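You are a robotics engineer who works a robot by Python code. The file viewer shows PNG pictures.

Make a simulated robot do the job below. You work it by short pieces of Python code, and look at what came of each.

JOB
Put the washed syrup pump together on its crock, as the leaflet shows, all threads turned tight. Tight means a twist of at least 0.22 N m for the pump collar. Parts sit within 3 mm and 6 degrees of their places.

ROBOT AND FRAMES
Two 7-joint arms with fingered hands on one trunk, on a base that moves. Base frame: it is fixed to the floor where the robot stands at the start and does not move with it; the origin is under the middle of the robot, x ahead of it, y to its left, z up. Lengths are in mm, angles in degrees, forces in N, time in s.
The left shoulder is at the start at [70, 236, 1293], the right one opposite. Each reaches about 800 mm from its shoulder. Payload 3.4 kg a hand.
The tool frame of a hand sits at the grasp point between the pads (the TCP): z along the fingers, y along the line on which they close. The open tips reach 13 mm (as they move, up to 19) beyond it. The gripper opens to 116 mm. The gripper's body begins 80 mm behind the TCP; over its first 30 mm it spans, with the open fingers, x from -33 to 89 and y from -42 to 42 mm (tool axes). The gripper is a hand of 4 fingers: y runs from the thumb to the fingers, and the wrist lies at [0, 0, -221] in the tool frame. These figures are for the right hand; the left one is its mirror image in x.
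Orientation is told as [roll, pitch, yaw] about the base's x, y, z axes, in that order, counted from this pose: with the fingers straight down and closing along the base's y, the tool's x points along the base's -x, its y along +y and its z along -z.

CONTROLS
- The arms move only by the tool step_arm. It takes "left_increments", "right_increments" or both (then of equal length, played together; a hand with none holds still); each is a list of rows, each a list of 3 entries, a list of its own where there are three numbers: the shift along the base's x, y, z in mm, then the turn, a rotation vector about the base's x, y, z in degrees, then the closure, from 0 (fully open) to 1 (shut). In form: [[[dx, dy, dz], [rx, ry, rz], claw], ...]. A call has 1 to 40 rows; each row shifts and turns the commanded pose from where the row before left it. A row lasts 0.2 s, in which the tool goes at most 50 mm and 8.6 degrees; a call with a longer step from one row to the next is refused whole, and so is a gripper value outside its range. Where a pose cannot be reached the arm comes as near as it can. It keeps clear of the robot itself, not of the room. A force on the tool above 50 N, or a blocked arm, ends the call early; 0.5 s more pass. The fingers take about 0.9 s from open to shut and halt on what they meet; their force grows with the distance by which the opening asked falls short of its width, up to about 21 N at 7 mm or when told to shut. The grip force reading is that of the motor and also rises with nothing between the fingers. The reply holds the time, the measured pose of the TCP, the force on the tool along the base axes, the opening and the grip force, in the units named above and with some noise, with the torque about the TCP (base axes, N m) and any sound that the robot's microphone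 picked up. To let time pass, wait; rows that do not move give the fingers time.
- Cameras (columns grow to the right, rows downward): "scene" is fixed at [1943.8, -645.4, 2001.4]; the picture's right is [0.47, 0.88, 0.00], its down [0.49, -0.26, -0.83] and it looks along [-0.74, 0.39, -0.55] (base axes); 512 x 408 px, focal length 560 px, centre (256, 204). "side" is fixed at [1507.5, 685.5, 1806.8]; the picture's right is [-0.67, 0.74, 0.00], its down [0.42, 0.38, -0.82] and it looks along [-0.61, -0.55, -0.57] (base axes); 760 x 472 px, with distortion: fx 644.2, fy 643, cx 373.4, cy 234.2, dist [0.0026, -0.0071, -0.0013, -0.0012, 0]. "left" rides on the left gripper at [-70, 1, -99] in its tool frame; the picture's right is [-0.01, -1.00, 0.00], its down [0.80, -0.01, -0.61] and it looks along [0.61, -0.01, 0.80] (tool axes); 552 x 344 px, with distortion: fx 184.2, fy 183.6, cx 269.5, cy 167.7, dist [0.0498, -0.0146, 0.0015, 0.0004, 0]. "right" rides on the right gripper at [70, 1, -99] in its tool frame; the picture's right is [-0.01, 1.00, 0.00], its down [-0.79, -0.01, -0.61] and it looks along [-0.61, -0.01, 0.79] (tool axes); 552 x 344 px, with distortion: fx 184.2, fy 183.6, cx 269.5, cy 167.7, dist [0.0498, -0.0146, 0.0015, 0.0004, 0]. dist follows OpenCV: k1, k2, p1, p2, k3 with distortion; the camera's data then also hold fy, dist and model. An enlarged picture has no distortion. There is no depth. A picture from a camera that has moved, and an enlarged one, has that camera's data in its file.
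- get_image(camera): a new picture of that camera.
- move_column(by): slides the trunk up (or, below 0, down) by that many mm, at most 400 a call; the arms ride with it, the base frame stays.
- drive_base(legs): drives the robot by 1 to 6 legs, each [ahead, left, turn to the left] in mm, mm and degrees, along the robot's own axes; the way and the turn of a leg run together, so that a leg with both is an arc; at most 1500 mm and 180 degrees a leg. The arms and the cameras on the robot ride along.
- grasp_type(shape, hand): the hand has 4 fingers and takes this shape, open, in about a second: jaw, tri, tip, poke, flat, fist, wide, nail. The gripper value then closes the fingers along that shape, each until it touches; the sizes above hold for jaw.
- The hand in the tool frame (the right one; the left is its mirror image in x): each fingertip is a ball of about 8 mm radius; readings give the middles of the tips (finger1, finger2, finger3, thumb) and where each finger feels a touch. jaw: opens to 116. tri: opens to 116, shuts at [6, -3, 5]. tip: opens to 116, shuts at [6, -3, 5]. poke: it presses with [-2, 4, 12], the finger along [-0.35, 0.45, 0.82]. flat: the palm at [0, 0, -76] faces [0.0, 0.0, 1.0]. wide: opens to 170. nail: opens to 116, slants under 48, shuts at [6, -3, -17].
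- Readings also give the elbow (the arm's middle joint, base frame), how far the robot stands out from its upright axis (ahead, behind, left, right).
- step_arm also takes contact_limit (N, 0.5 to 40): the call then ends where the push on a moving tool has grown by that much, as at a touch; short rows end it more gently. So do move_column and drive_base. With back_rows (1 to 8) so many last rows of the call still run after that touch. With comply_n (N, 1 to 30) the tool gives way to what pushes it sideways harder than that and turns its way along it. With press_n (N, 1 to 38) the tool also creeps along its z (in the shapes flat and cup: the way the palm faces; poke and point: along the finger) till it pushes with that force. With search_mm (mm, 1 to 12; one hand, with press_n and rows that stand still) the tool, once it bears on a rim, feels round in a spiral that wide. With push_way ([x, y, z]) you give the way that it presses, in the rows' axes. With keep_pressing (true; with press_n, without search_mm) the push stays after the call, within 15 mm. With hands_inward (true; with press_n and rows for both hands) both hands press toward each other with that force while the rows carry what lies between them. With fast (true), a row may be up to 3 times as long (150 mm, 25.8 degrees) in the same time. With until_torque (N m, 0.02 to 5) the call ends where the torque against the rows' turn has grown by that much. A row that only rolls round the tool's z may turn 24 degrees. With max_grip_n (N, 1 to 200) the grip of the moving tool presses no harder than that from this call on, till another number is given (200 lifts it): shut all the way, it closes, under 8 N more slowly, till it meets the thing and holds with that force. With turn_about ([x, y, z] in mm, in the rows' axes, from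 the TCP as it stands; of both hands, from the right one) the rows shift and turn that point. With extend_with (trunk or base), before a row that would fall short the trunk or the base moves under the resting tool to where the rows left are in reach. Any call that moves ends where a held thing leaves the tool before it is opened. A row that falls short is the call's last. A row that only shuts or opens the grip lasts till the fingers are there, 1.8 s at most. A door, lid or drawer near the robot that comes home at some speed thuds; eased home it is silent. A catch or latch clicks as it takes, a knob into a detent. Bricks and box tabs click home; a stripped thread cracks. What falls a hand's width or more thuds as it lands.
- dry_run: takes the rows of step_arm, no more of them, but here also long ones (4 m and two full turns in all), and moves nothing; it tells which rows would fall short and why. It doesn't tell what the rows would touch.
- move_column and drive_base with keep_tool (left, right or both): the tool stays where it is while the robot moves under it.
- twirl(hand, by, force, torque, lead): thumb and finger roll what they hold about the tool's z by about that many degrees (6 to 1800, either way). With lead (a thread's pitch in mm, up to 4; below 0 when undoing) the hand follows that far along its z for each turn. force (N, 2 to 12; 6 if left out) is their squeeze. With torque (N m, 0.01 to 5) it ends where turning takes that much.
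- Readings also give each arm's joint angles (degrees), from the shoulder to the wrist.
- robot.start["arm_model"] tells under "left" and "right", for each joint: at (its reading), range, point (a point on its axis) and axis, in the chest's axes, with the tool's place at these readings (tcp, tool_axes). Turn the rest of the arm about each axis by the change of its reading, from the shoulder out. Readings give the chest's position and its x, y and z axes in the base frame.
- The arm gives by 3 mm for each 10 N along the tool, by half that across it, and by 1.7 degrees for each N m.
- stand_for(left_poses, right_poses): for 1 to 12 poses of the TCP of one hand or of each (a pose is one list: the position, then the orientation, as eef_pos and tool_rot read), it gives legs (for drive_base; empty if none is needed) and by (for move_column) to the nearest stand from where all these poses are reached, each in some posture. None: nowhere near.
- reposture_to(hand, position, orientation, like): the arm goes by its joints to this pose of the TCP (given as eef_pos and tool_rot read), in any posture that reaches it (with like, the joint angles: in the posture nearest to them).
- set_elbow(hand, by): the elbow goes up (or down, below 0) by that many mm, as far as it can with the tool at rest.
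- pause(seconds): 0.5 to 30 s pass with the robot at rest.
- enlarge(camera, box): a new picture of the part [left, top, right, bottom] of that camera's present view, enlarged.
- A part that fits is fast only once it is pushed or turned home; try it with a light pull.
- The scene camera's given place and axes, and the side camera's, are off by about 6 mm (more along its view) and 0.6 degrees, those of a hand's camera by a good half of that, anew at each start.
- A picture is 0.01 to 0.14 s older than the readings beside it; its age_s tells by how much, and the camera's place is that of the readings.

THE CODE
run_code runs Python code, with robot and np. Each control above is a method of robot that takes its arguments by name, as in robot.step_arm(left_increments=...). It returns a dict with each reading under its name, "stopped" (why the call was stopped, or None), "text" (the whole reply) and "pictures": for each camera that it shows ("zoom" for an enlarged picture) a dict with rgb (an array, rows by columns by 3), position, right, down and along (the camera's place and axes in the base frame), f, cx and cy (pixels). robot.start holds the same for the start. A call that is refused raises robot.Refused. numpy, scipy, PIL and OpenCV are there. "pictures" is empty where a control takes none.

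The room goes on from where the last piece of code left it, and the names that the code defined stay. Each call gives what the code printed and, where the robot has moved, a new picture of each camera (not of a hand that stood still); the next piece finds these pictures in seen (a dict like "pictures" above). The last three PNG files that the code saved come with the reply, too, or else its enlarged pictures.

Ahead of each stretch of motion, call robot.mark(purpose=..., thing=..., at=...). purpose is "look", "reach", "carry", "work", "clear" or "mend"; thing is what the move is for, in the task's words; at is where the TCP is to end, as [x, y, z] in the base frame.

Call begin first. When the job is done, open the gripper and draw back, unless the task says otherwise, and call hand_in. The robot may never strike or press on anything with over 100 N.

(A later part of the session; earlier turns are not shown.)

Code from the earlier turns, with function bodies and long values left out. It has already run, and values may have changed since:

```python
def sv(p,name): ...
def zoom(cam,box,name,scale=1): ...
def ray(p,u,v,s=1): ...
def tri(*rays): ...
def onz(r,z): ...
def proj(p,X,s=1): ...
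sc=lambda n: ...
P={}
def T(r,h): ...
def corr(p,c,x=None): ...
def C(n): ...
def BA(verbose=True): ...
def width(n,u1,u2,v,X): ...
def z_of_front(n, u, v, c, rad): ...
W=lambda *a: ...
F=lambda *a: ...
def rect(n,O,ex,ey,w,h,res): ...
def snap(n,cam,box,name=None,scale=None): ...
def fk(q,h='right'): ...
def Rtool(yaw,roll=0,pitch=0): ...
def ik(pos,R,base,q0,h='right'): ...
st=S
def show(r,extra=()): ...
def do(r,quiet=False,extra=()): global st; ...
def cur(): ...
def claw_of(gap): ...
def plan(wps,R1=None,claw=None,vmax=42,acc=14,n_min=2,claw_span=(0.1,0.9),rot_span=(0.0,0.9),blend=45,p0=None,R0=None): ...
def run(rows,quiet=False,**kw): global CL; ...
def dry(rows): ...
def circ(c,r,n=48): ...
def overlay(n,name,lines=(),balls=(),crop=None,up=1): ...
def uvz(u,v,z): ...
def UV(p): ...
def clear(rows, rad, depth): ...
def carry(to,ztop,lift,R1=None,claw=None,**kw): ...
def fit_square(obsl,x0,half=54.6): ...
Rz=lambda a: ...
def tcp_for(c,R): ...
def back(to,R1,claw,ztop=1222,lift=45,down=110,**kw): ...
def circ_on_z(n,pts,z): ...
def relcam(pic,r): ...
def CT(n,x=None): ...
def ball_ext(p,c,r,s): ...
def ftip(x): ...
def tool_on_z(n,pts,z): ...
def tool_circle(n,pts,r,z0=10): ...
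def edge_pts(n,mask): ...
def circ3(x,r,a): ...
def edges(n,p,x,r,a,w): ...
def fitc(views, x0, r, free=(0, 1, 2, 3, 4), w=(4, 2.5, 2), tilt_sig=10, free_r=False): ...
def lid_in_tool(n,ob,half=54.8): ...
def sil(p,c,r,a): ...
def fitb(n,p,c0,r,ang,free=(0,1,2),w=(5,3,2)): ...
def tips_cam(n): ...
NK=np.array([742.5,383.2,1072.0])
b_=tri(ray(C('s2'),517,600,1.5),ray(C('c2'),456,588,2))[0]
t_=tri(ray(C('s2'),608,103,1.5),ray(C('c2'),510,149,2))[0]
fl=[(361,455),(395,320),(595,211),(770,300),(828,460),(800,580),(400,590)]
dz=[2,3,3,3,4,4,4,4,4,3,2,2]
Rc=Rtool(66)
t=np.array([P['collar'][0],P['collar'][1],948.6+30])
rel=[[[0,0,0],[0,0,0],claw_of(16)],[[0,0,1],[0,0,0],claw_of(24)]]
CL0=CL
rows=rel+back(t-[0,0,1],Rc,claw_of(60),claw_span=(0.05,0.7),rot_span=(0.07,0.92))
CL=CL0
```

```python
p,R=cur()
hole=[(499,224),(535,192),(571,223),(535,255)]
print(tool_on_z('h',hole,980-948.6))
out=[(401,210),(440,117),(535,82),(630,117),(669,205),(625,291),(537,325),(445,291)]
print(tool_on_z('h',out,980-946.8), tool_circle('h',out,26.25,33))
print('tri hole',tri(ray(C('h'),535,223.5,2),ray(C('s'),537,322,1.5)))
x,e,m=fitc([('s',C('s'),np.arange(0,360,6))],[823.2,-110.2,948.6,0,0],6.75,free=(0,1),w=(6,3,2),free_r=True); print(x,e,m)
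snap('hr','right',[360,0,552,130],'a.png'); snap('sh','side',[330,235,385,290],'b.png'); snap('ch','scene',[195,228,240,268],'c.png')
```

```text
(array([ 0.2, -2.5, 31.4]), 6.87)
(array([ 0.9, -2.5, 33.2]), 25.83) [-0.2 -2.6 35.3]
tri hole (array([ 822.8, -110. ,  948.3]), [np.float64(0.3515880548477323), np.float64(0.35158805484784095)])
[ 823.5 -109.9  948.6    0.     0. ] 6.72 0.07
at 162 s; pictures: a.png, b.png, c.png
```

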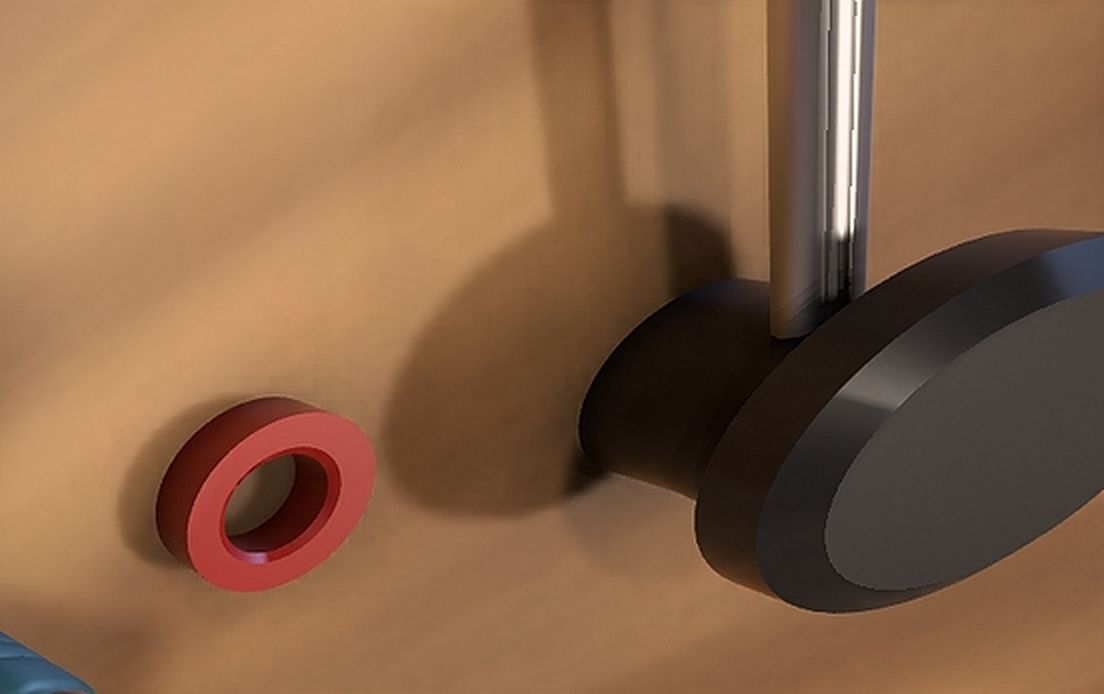

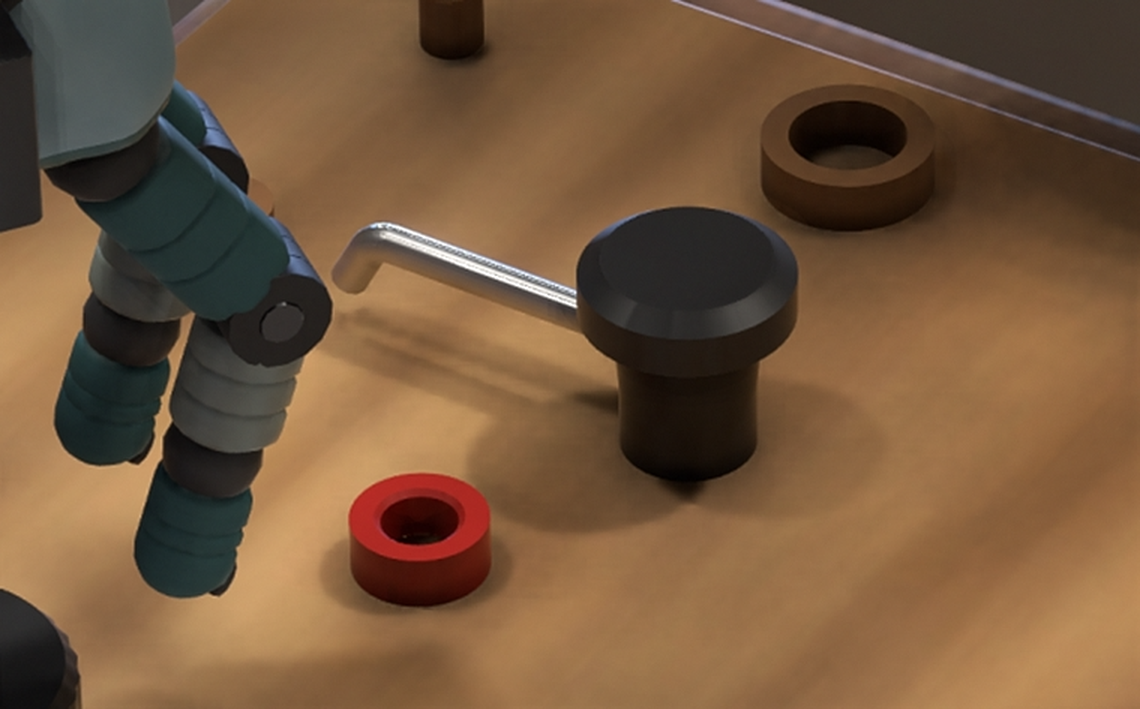

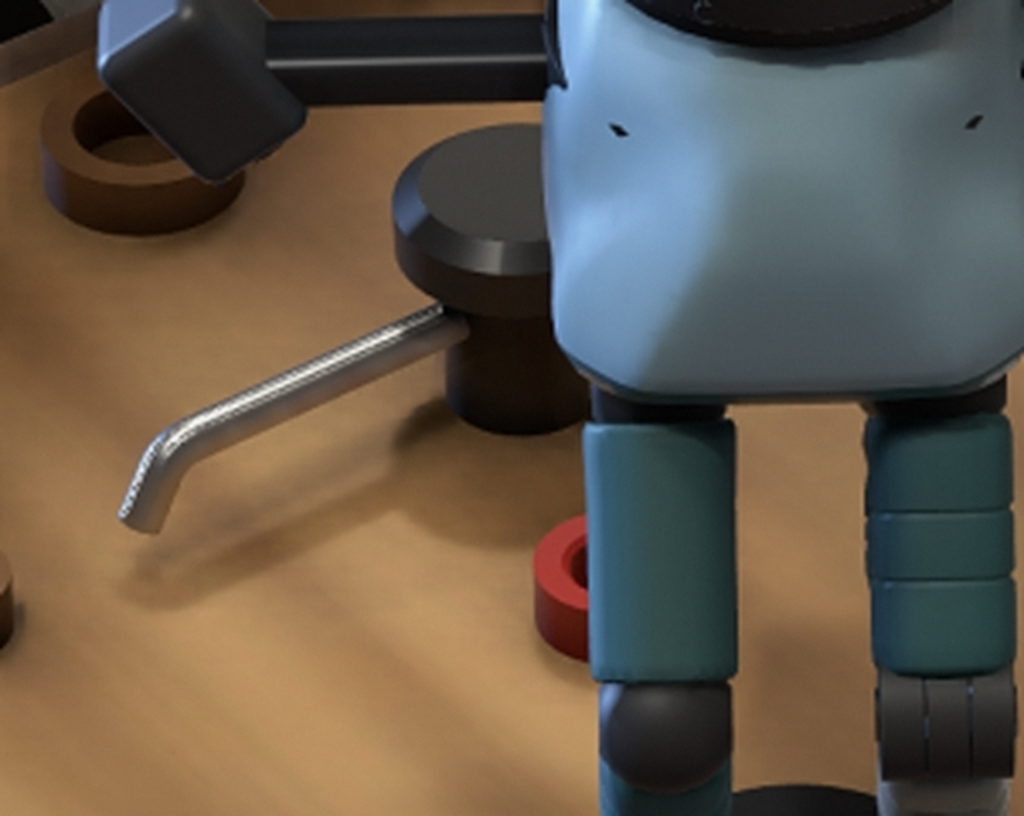

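```python
p,R=cur()
t=p+R@np.array([0.1,-2.3,0]); t[2]=941.5
rows=plan([[t[0],t[1],966],t],None,claw_of(52),vmax=14,acc=7,blend=10)
rows+=[[[0,0,0],[0,0,0],claw_of(g)] for g in (43,35,35,35,35)]
run(rows,max_grip_n=10)
snap('h','right',[170,80,370,260],'a.png'); snap('s','side',[275,255,345,325],'b.png'); snap('c','scene',[210,255,255,300],'c.png')
```

```text
stopped: None
   time: 165.1
   right_eef_pos: [823.6, -110.1, 940.9]
   right_tool_rot: [0.0, 0.2, 65.5]
   right_contact_force: [-0.1, 0.2, 0.3]
   right_mean force: [-0.15, 0.0, 0.11]
   right_moment: [0.02, 0.01, -0.01]
   right_finger_gap: 38.4
   right_grasp_force: 6.7
   right_fingertips: [[19.7, 25.9, 4.2], [-19.6, 24.9, 3.7], [-19.4, -24.7, 3.9], [19.7, -26.2, 3.9]]
   right_touch: [[14.9, 21.0, 3.3], [-16.3, 19.9, 3.8], [-14.6, -19.9, 4.4], [16.6, -21.0, 4.4]]
   right joints allow a turn about the tool's z of: [310.0, -20.0]
at 165 s; pictures: scene, right, side, a.png, b.png, c.png
```

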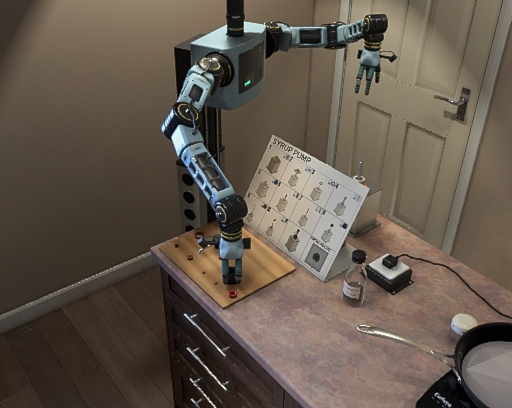

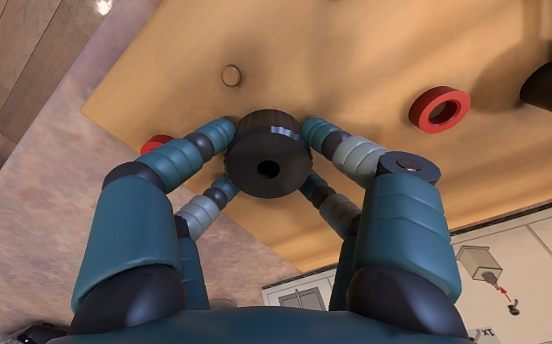

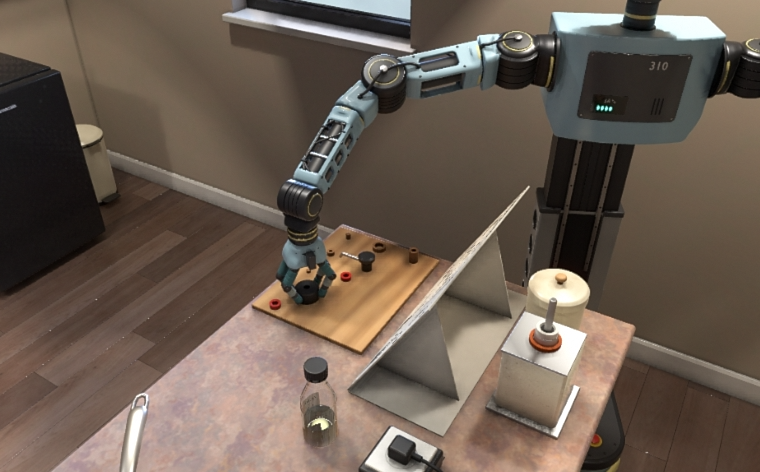

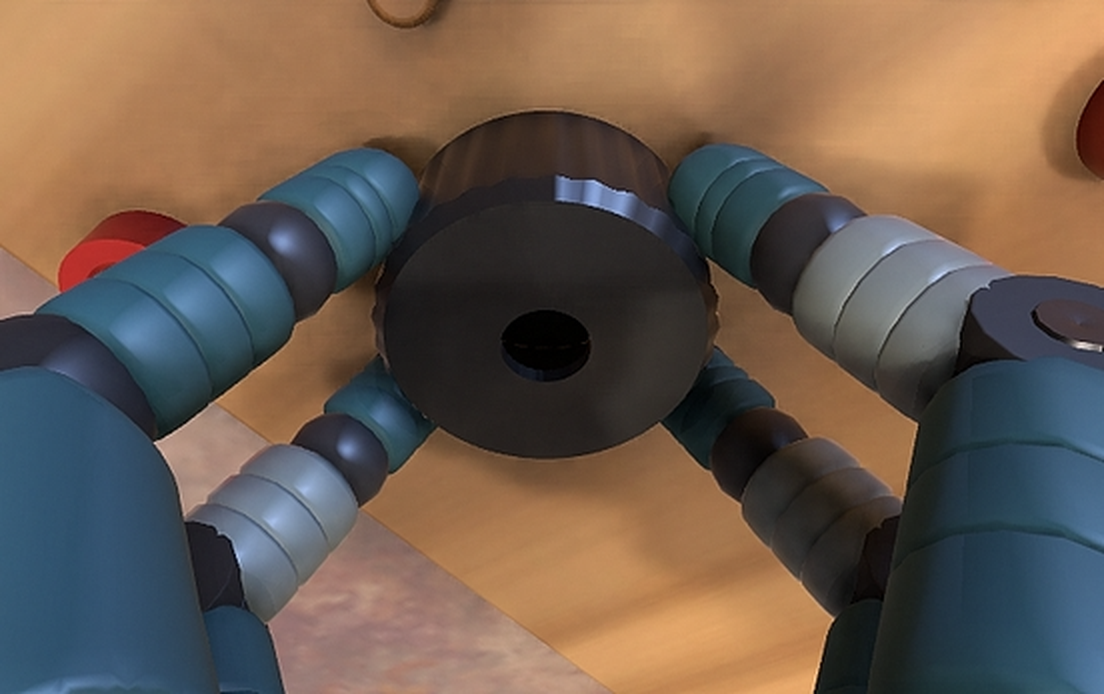

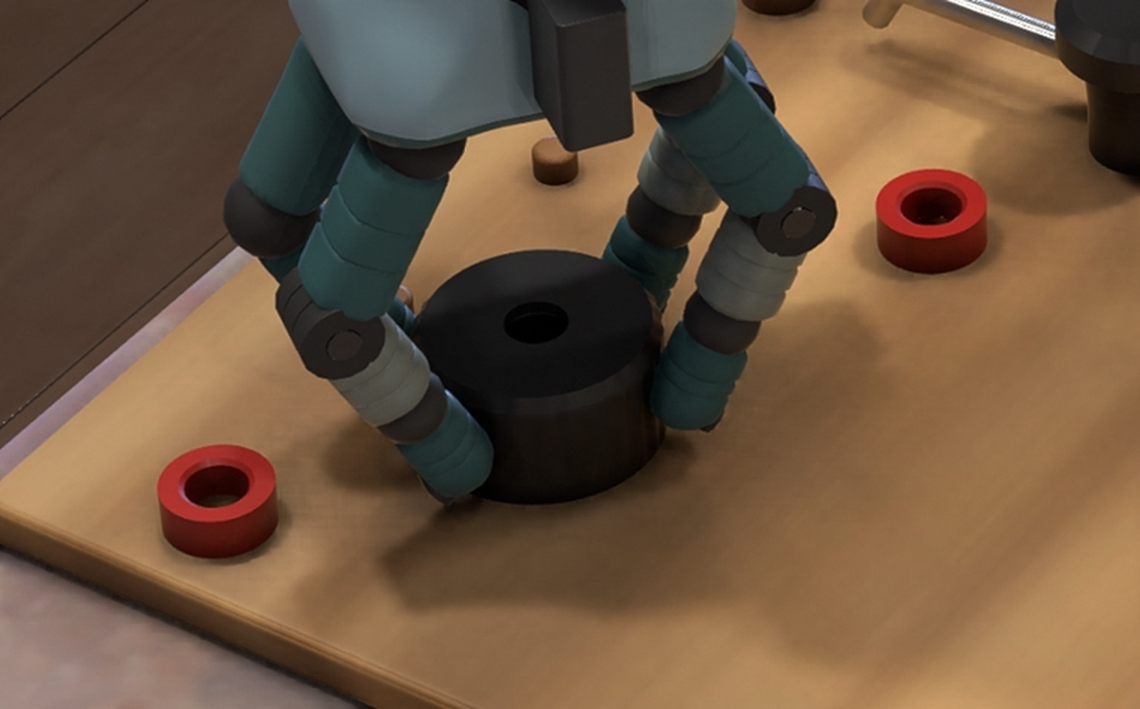

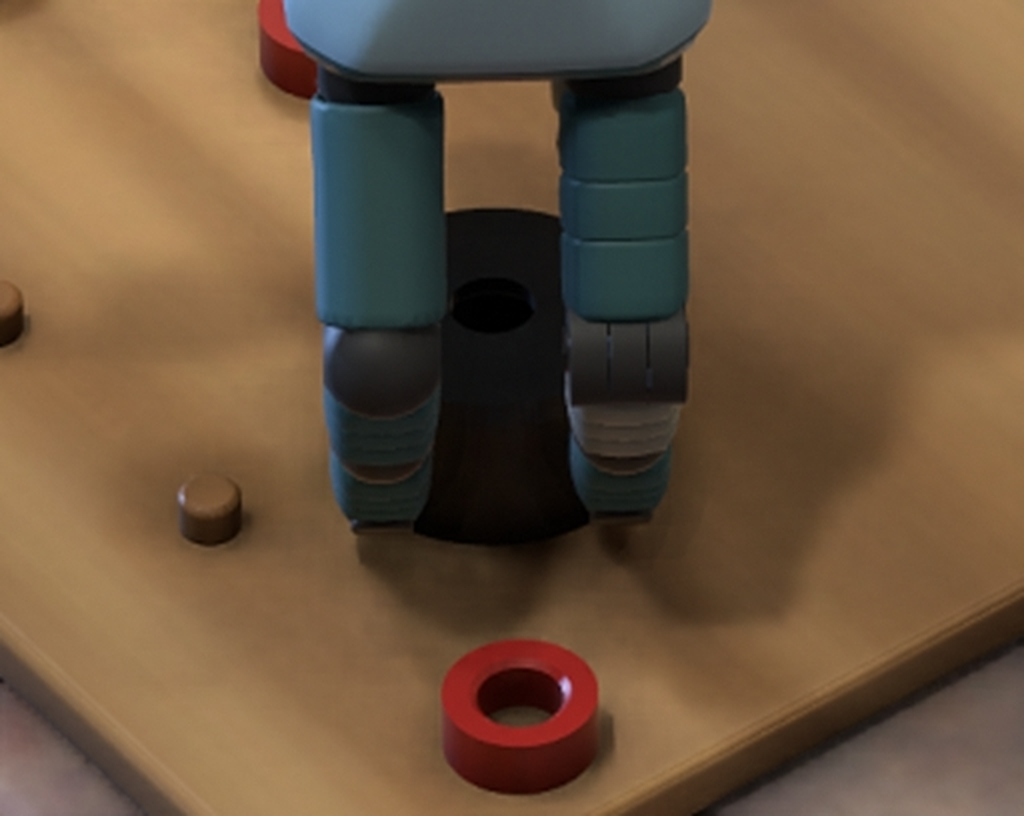

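```python
print(tool_on_z('h',[(501,345),(546,309),(591,345),(546,381)],-7.5))
RY=Rtool(128)
tc=np.array([NK[0],NK[1],1142.5+6+19.5])
robot.mark(purpose='carry',thing='pump collar',at=[float(x) for x in tc])
run([[[0,0,z],[0,0,0],CL] for z in (3,6,9,10,7)])
snap('h1','right',[170,80,370,260],'a.png'); snap('s','side',[275,245,345,315],'b.png')
```

```text
(array([ 0.9, -0. , -7.5]), 6.75)
stopped: None
   time: 166.6
   right_eef_pos: [824.7, -109.6, 976.3]
   right_tool_rot: [0.0, 0.2, 65.5]
   right_contact_force: [-0.3, 0.0, -0.7]
   right_moment: [0.03, 0.01, 0.0]
   right_finger_gap: 38.0
   right_grasp_force: 6.3
   right_fingertips: [[19.7, 25.9, 4.2], [-19.6, 24.9, 3.7], [-19.4, -24.7, 3.9], [19.7, -26.2, 3.9]]
   right_touch: [[14.4, 21.0, 3.9], [-16.5, 19.7, 2.9], [-15.5, -19.7, 4.6], [16.7, -20.9, 3.5]]
   right joints allow a turn about the tool's z of: [310.0, -30.0]
at 167 s; pictures: scene, right, side, a.png, b.png
```

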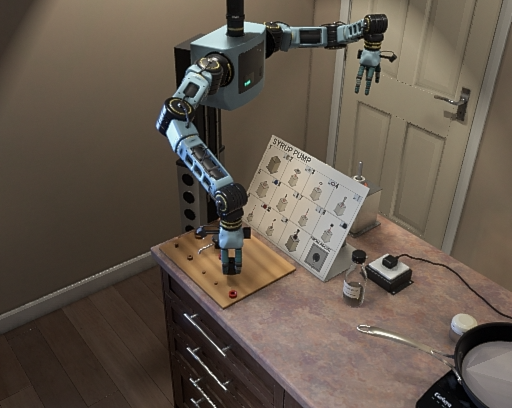

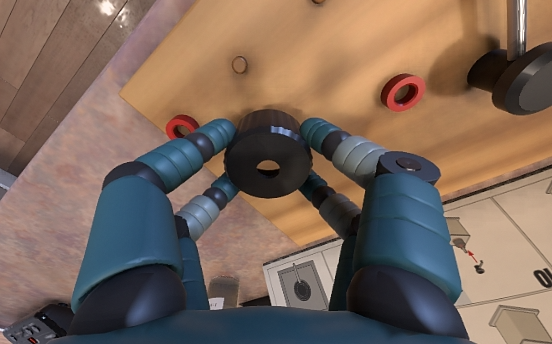

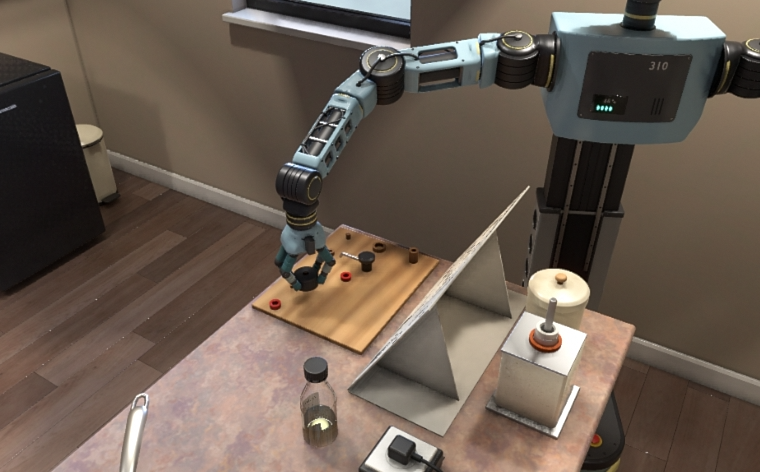

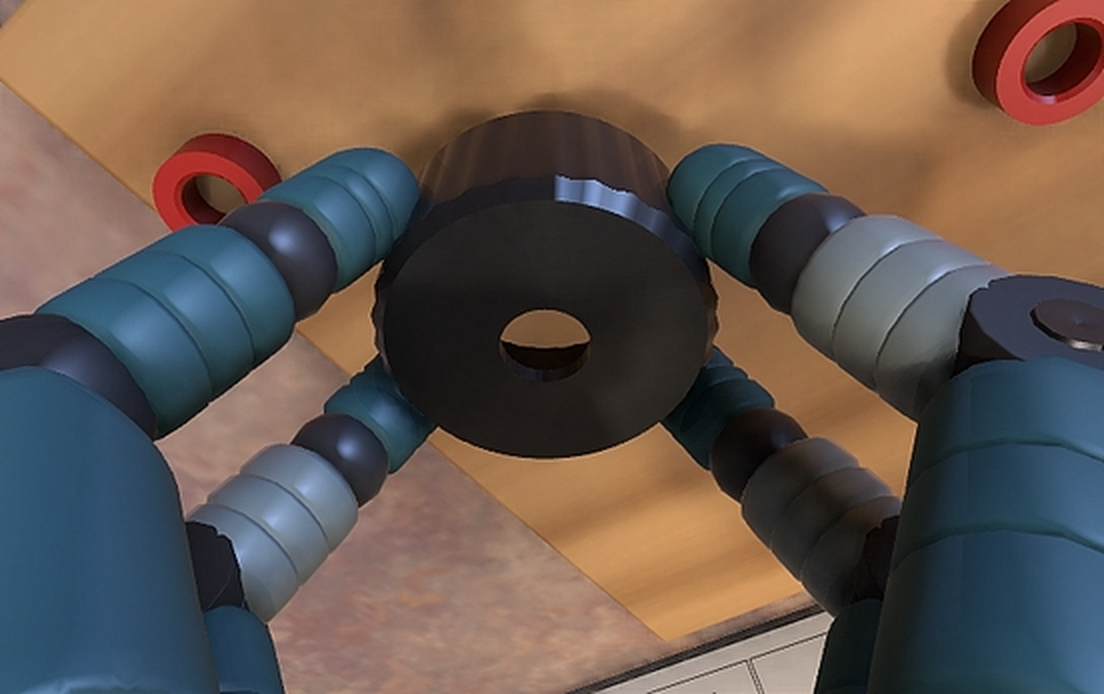

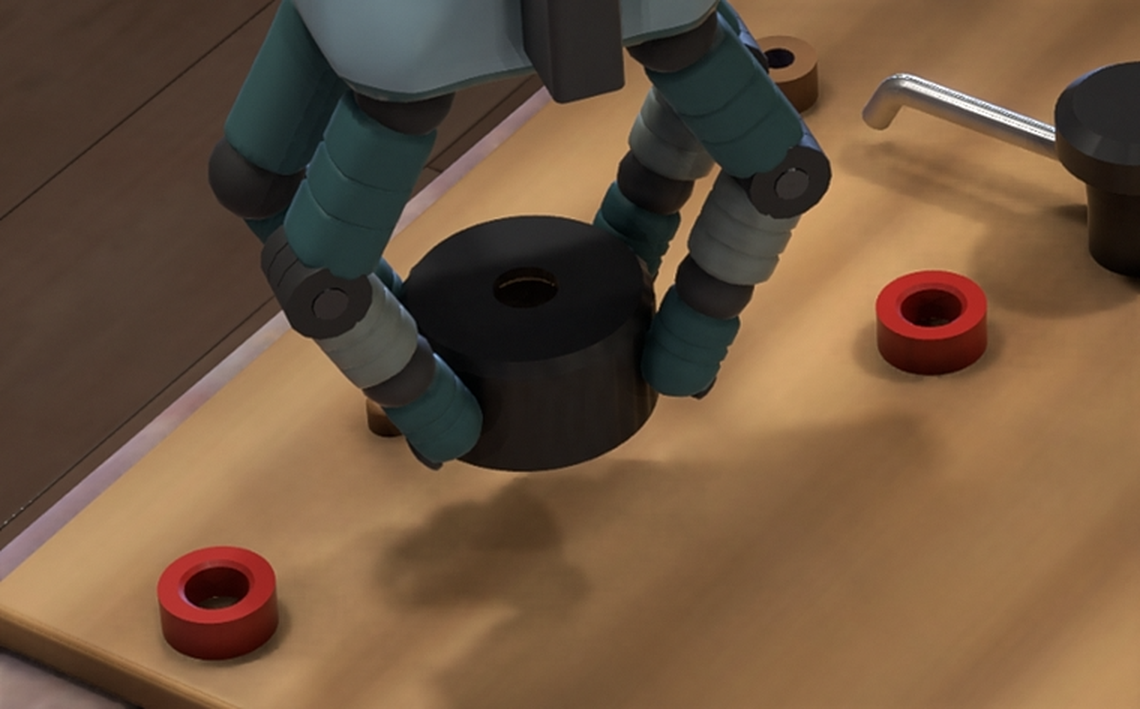

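```python
RY=Rtool(132)
tc=np.array([NK[0]-0.3,NK[1]-0.3,1170.])
rows=carry(tc,1228,90,RY,vmax=40,acc=11,rot_span=(0.25,1.0)); d=robot.dry_run(right_increments=rows); print(len(rows),d['text'],clear(rows,45,20))
if 'every row is in reach' in d['text'] and clear(rows,45,20)>15:
    run(rows); print(st['right_joint angles'])
    snap('h','right',[220,90,320,200],'a.png'); snap('s','side',[515,255,595,345],'b.png'); snap('c','scene',[340,135,385,185],'c.png')
```

```text
20 every row is in reach
right fingertips at the last pose, as now bent (base frame): [[735.0, 350.0, 1165.0], [711.0, 379.0, 1165.0], [748.0, 413.0, 1165.0], [774.0, 385.0, 1165.0]] 31.0
stopped: None
   time: 172.0
   right_eef_pos: [742.2, 381.6, 1169.8]
   right_tool_rot: [0.2, -0.3, 132.1]
   right_contact_force: [-0.4, 0.0, -0.4]
   right_moment: [-0.01, -0.01, 0.03]
   right_finger_gap: 38.0
   right_grasp_force: 6.2
   right_fingertips: [[19.7, 25.5, 3.8], [-19.6, 24.9, 3.7], [-19.4, -24.7, 3.9], [19.7, -26.2, 3.9]]
   right_touch: [[15.4, 20.8, 4.3], [-15.9, 19.9, 3.4], [-14.9, -19.8, 4.3], [16.4, -21.1, 3.8]]
   right joints allow a turn about the tool's z of: [320.0, -10.0]
[93.9, 26.6, -86.6, 60.6, 90.7, -96.1, -152.6]
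at 172 s; pictures: scene, right, side, a.png, b.png, c.png
```

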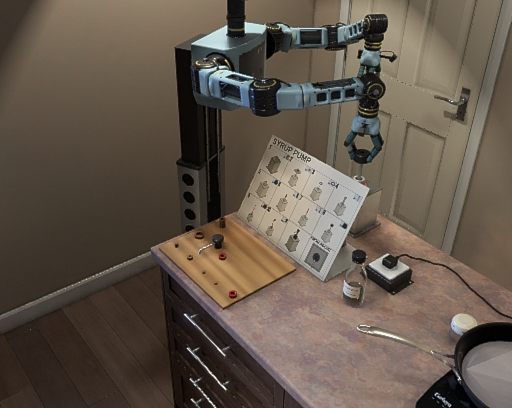

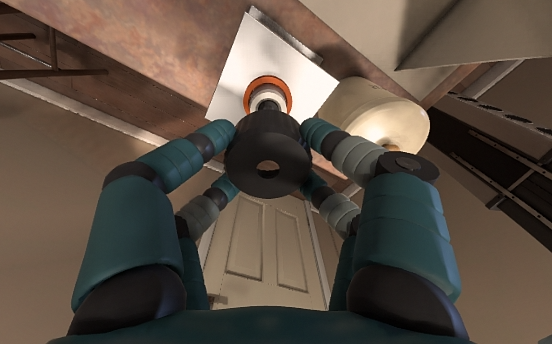

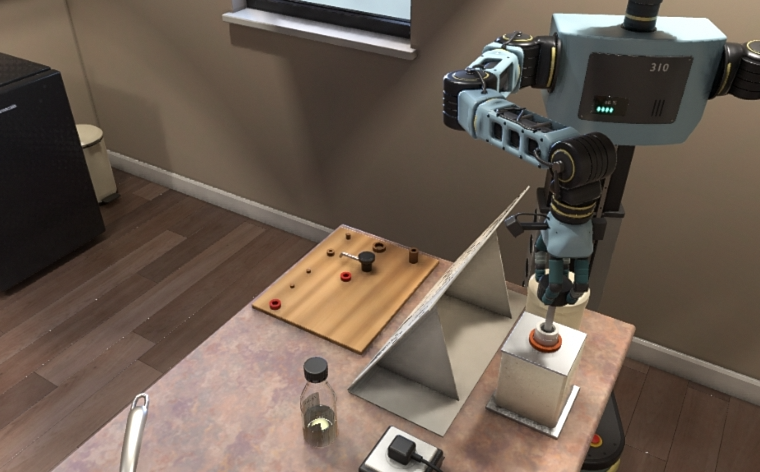

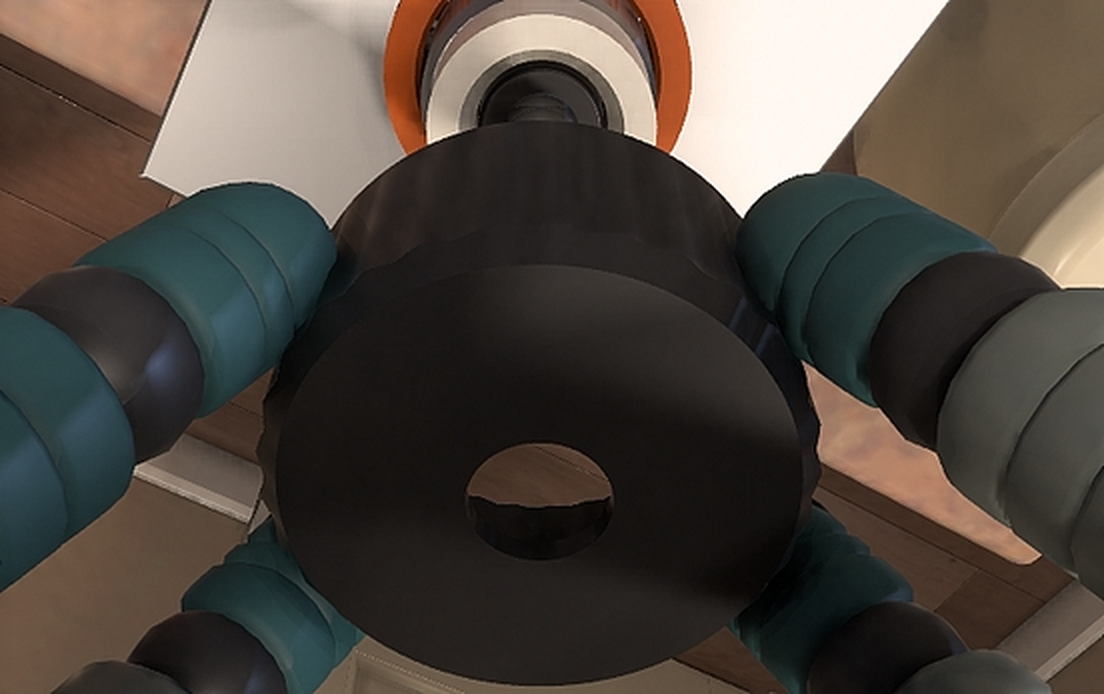

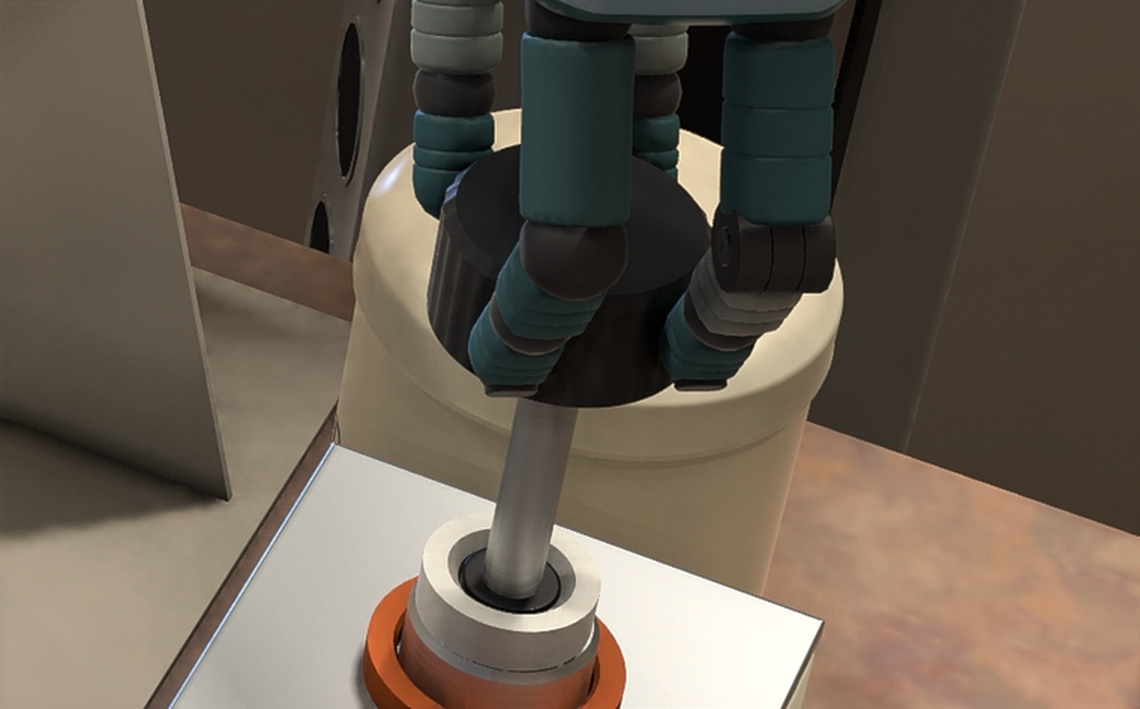

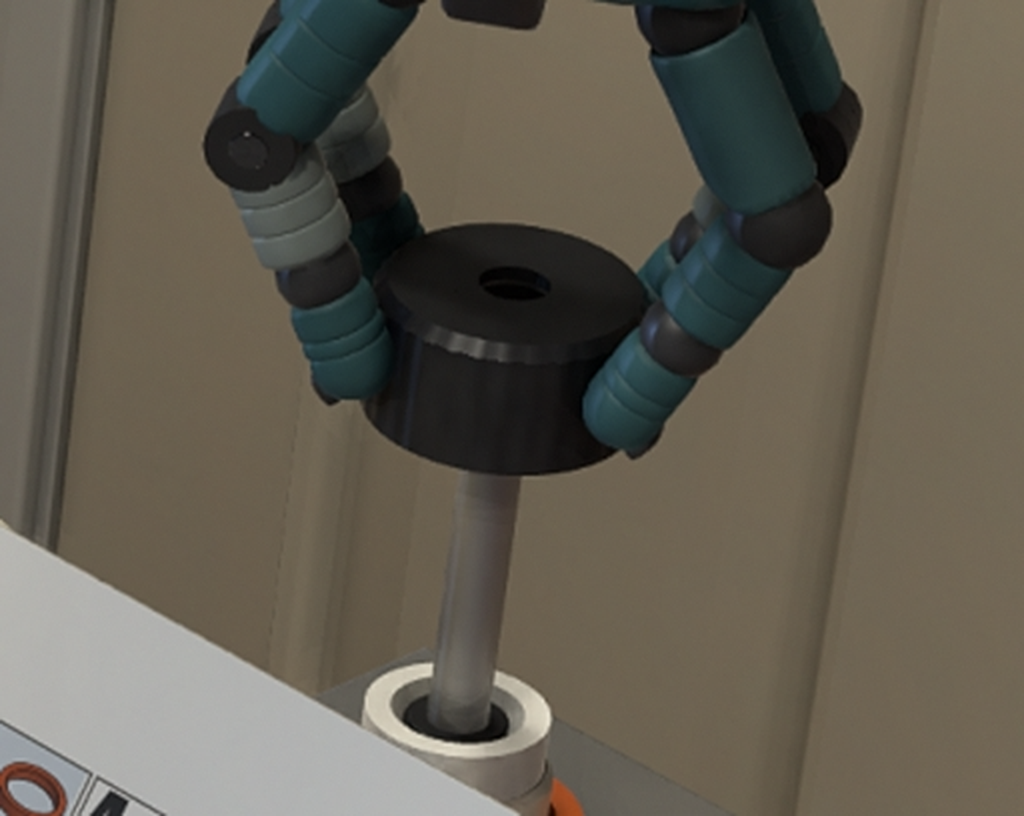

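```python
p,R=cur()
# stem top: side ray (earlier picture) against the plane of the stem's axis in the scene picture
r1=ray(C('c'),489,480,2); r2=ray(C('c'),462.5,700,2); n=np.cross(r1[1],r2[1]); 
rs=ray(C('s2'),580,196,1.5); s=((r1[0]-rs[0])@n)/(rs[1]@n); stem=rs[0]+s*rs[1]; print('stem top',stem)
# collar in world from scene + side
x,e,m=fitc([('c',C('c'),np.arange(0,360,6))],[742.5,381.2,1177.5,0,0],6.75,free=(0,1),w=(8,4,2)); print('hole, scene only',x,m)
def az(n): 
    d=C(n)['position']-NK; return np.degrees(np.arctan2(d[1],d[0]))
print(az('s'),az('c'))
xb,e,m=fitc([('c',C('c'),az('c')+np.arange(-70,40,4)),('s',C('s'),az('s')+np.r_[np.arange(-90,-55,4),np.arange(-15,35,4)])],[742.5,381.2,1150,0,0],26.1,free=(0,1,2),w=(6,3,2),free_r=True); print('bottom',xb,e,m)
xf,e,m=fitc([('c',C('c'),az('c')+np.r_[np.arange(-170,-80,5),np.arange(80,150,5)]),('s',C('s'),az('s')+np.r_[np.arange(-150,-80,5),np.arange(80,130,5)])],[742.5,383,1082.5,0,0],18,free=(0,1,2),w=(5,3,2)); print('flange',xf,m)
overlay('s','a.png',[circ3(xb,26.1,np.linspace(0,6.3,60)),circ3(xf,18,np.linspace(0,6.3,60))]); overlay('c','b.png',[circ3(xb,26.1,np.linspace(0,6.3,60)),circ3(xf,18,np.linspace(0,6.3,60)),circ3(x,6.75,np.linspace(0,6.3,60))])
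fl=[(425,125),(445,62),(490,25),(540,14),(595,28),(640,70),(657,125)]
print('flange tool',tool_on_z('h',fl,1169.8-1082), 'hole tool',tool_on_z('h',[(465,502),(539,443),(613,500),(539,559)],-7.5))
print(R.T@(stem-p), R.T@(xf[:3]-p), R.T@(xb[:3]-p))
```

```text
stem top [ 741.9  382.9 1142.7]
hole, scene only [ 743.2  381.6 1177.5    0.     0. ] 0.09
21.533550693818775 -40.67811339613781
bottom [ 742.7  382.2 1150.     0.     0. ] 25.91 0.08
flange [ 741.9  382.8 1082.8    0.     0. ] 0.09
flange tool (array([-0.7, -1.1, 87.8]), 18.22) hole tool (array([ 0.7, -0.3, -7.5]), 6.77)
[-1.  -0.7 27.1] [-0.7 -0.9 87. ] [-0.  -0.8 19.8]
at 172 s; pictures: a.png, b.png
```

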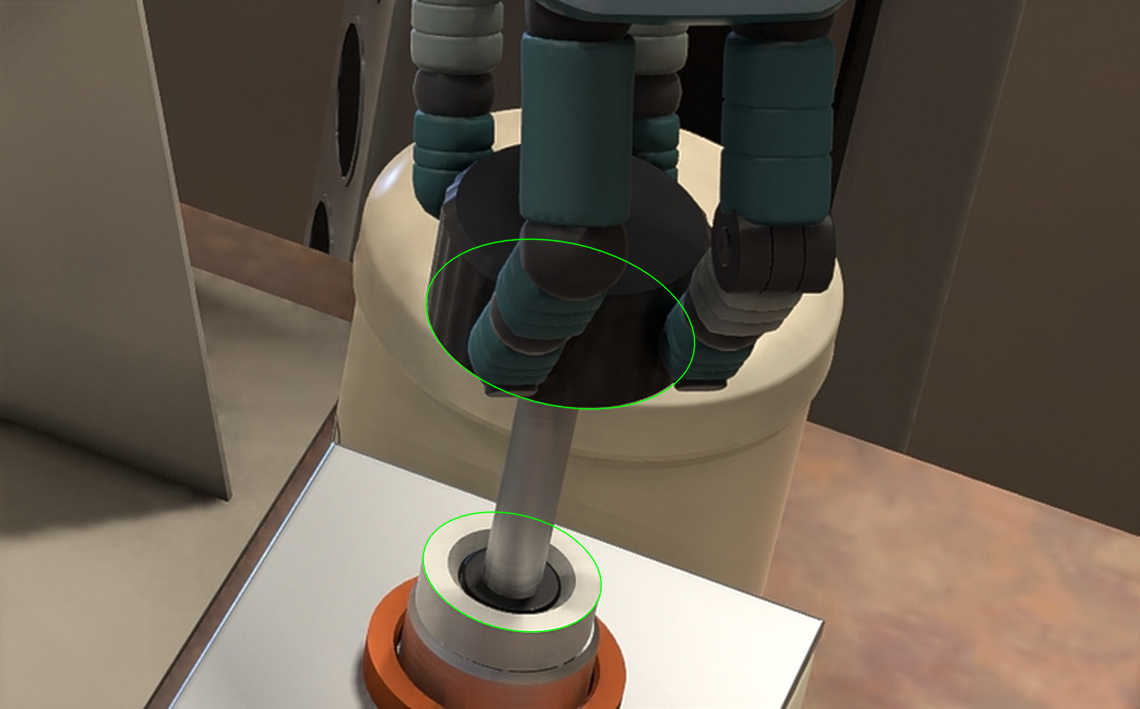

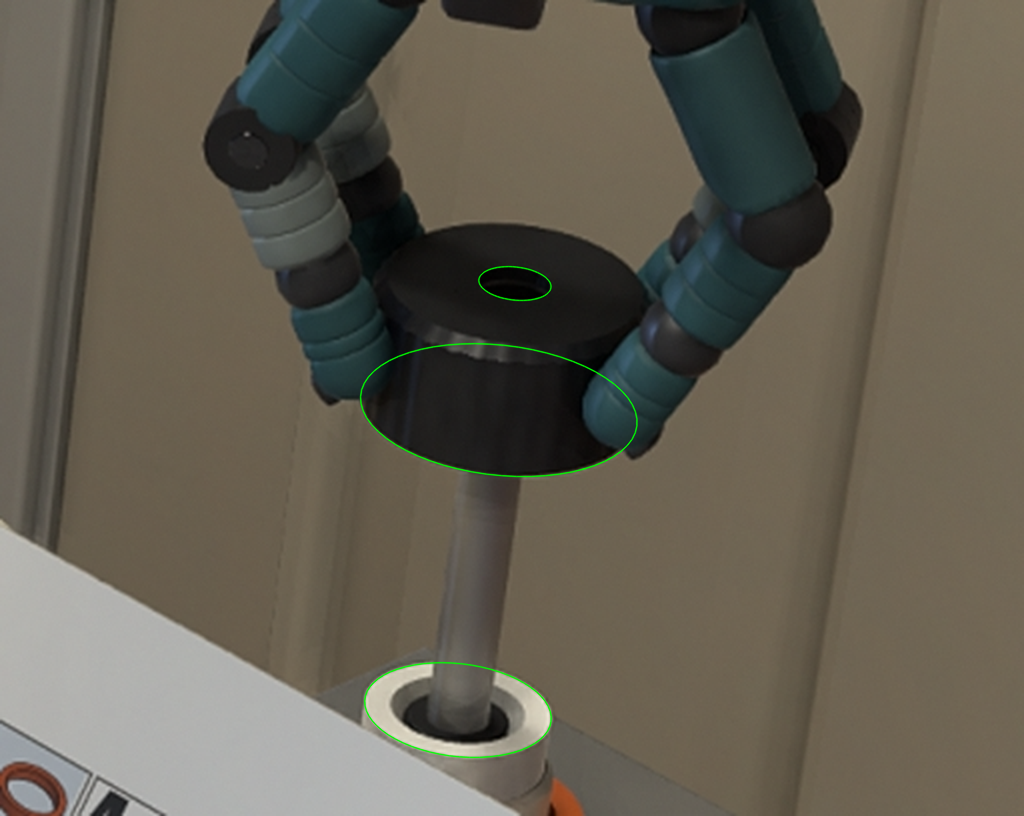

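```python
robot.mark(purpose='carry',thing='pump collar',at=[741.5,382.7,1088.])
dz=[3,5,5,5,5,4,3,3,3,4,5,5,5,5,5,5,4,3,3,2,2,2,2]
rows=[[[-0.33 if i<3 else 0,0.36 if i<3 else 0,-z],[0,0,0],CL] for i,z in enumerate(dz)]
run(rows,contact_limit=2.5)
snap('h','right',[220,90,320,210],'a.png'); snap('s','side',[515,275,595,365],'b.png'); snap('c','scene',[340,145,385,195],'c.png')
```

```text
stopped: stopped in row 22 (right hand): the force on the tool changed by as much as was asked; the commanded pose now lies on the row's line, as far along as the tool got
   time: 177.0
   right_eef_pos: [742.1, 381.8, 1086.8]
   right_tool_rot: [0.2, -0.2, 132.1]
   right_contact_force: [0.6, 0.9, 0.7]
   right_moment: [0.01, -0.01, 0.02]
   right_finger_gap: 37.3
   right_grasp_force: 7.4
   right_fingertips: [[19.7, 25.5, 3.8], [-19.6, 24.9, 3.7], [-19.4, -24.7, 3.9], [19.7, -26.2, 3.9]]
   right_touch: [[15.1, 21.5, 4.1], [-16.4, 19.8, 4.0], [-15.4, -20.1, 3.1], [16.4, -20.3, 4.0]]
   right joints allow a turn about the tool's z of: [320.0, -10.0]
   stopped in row 22 (right hand): the force on the tool changed by as much as was asked; the commanded pose now lies on the row's line, as far along as the tool got
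at 177 s; pictures: scene, right, side, a.png, b.png, c.png
```

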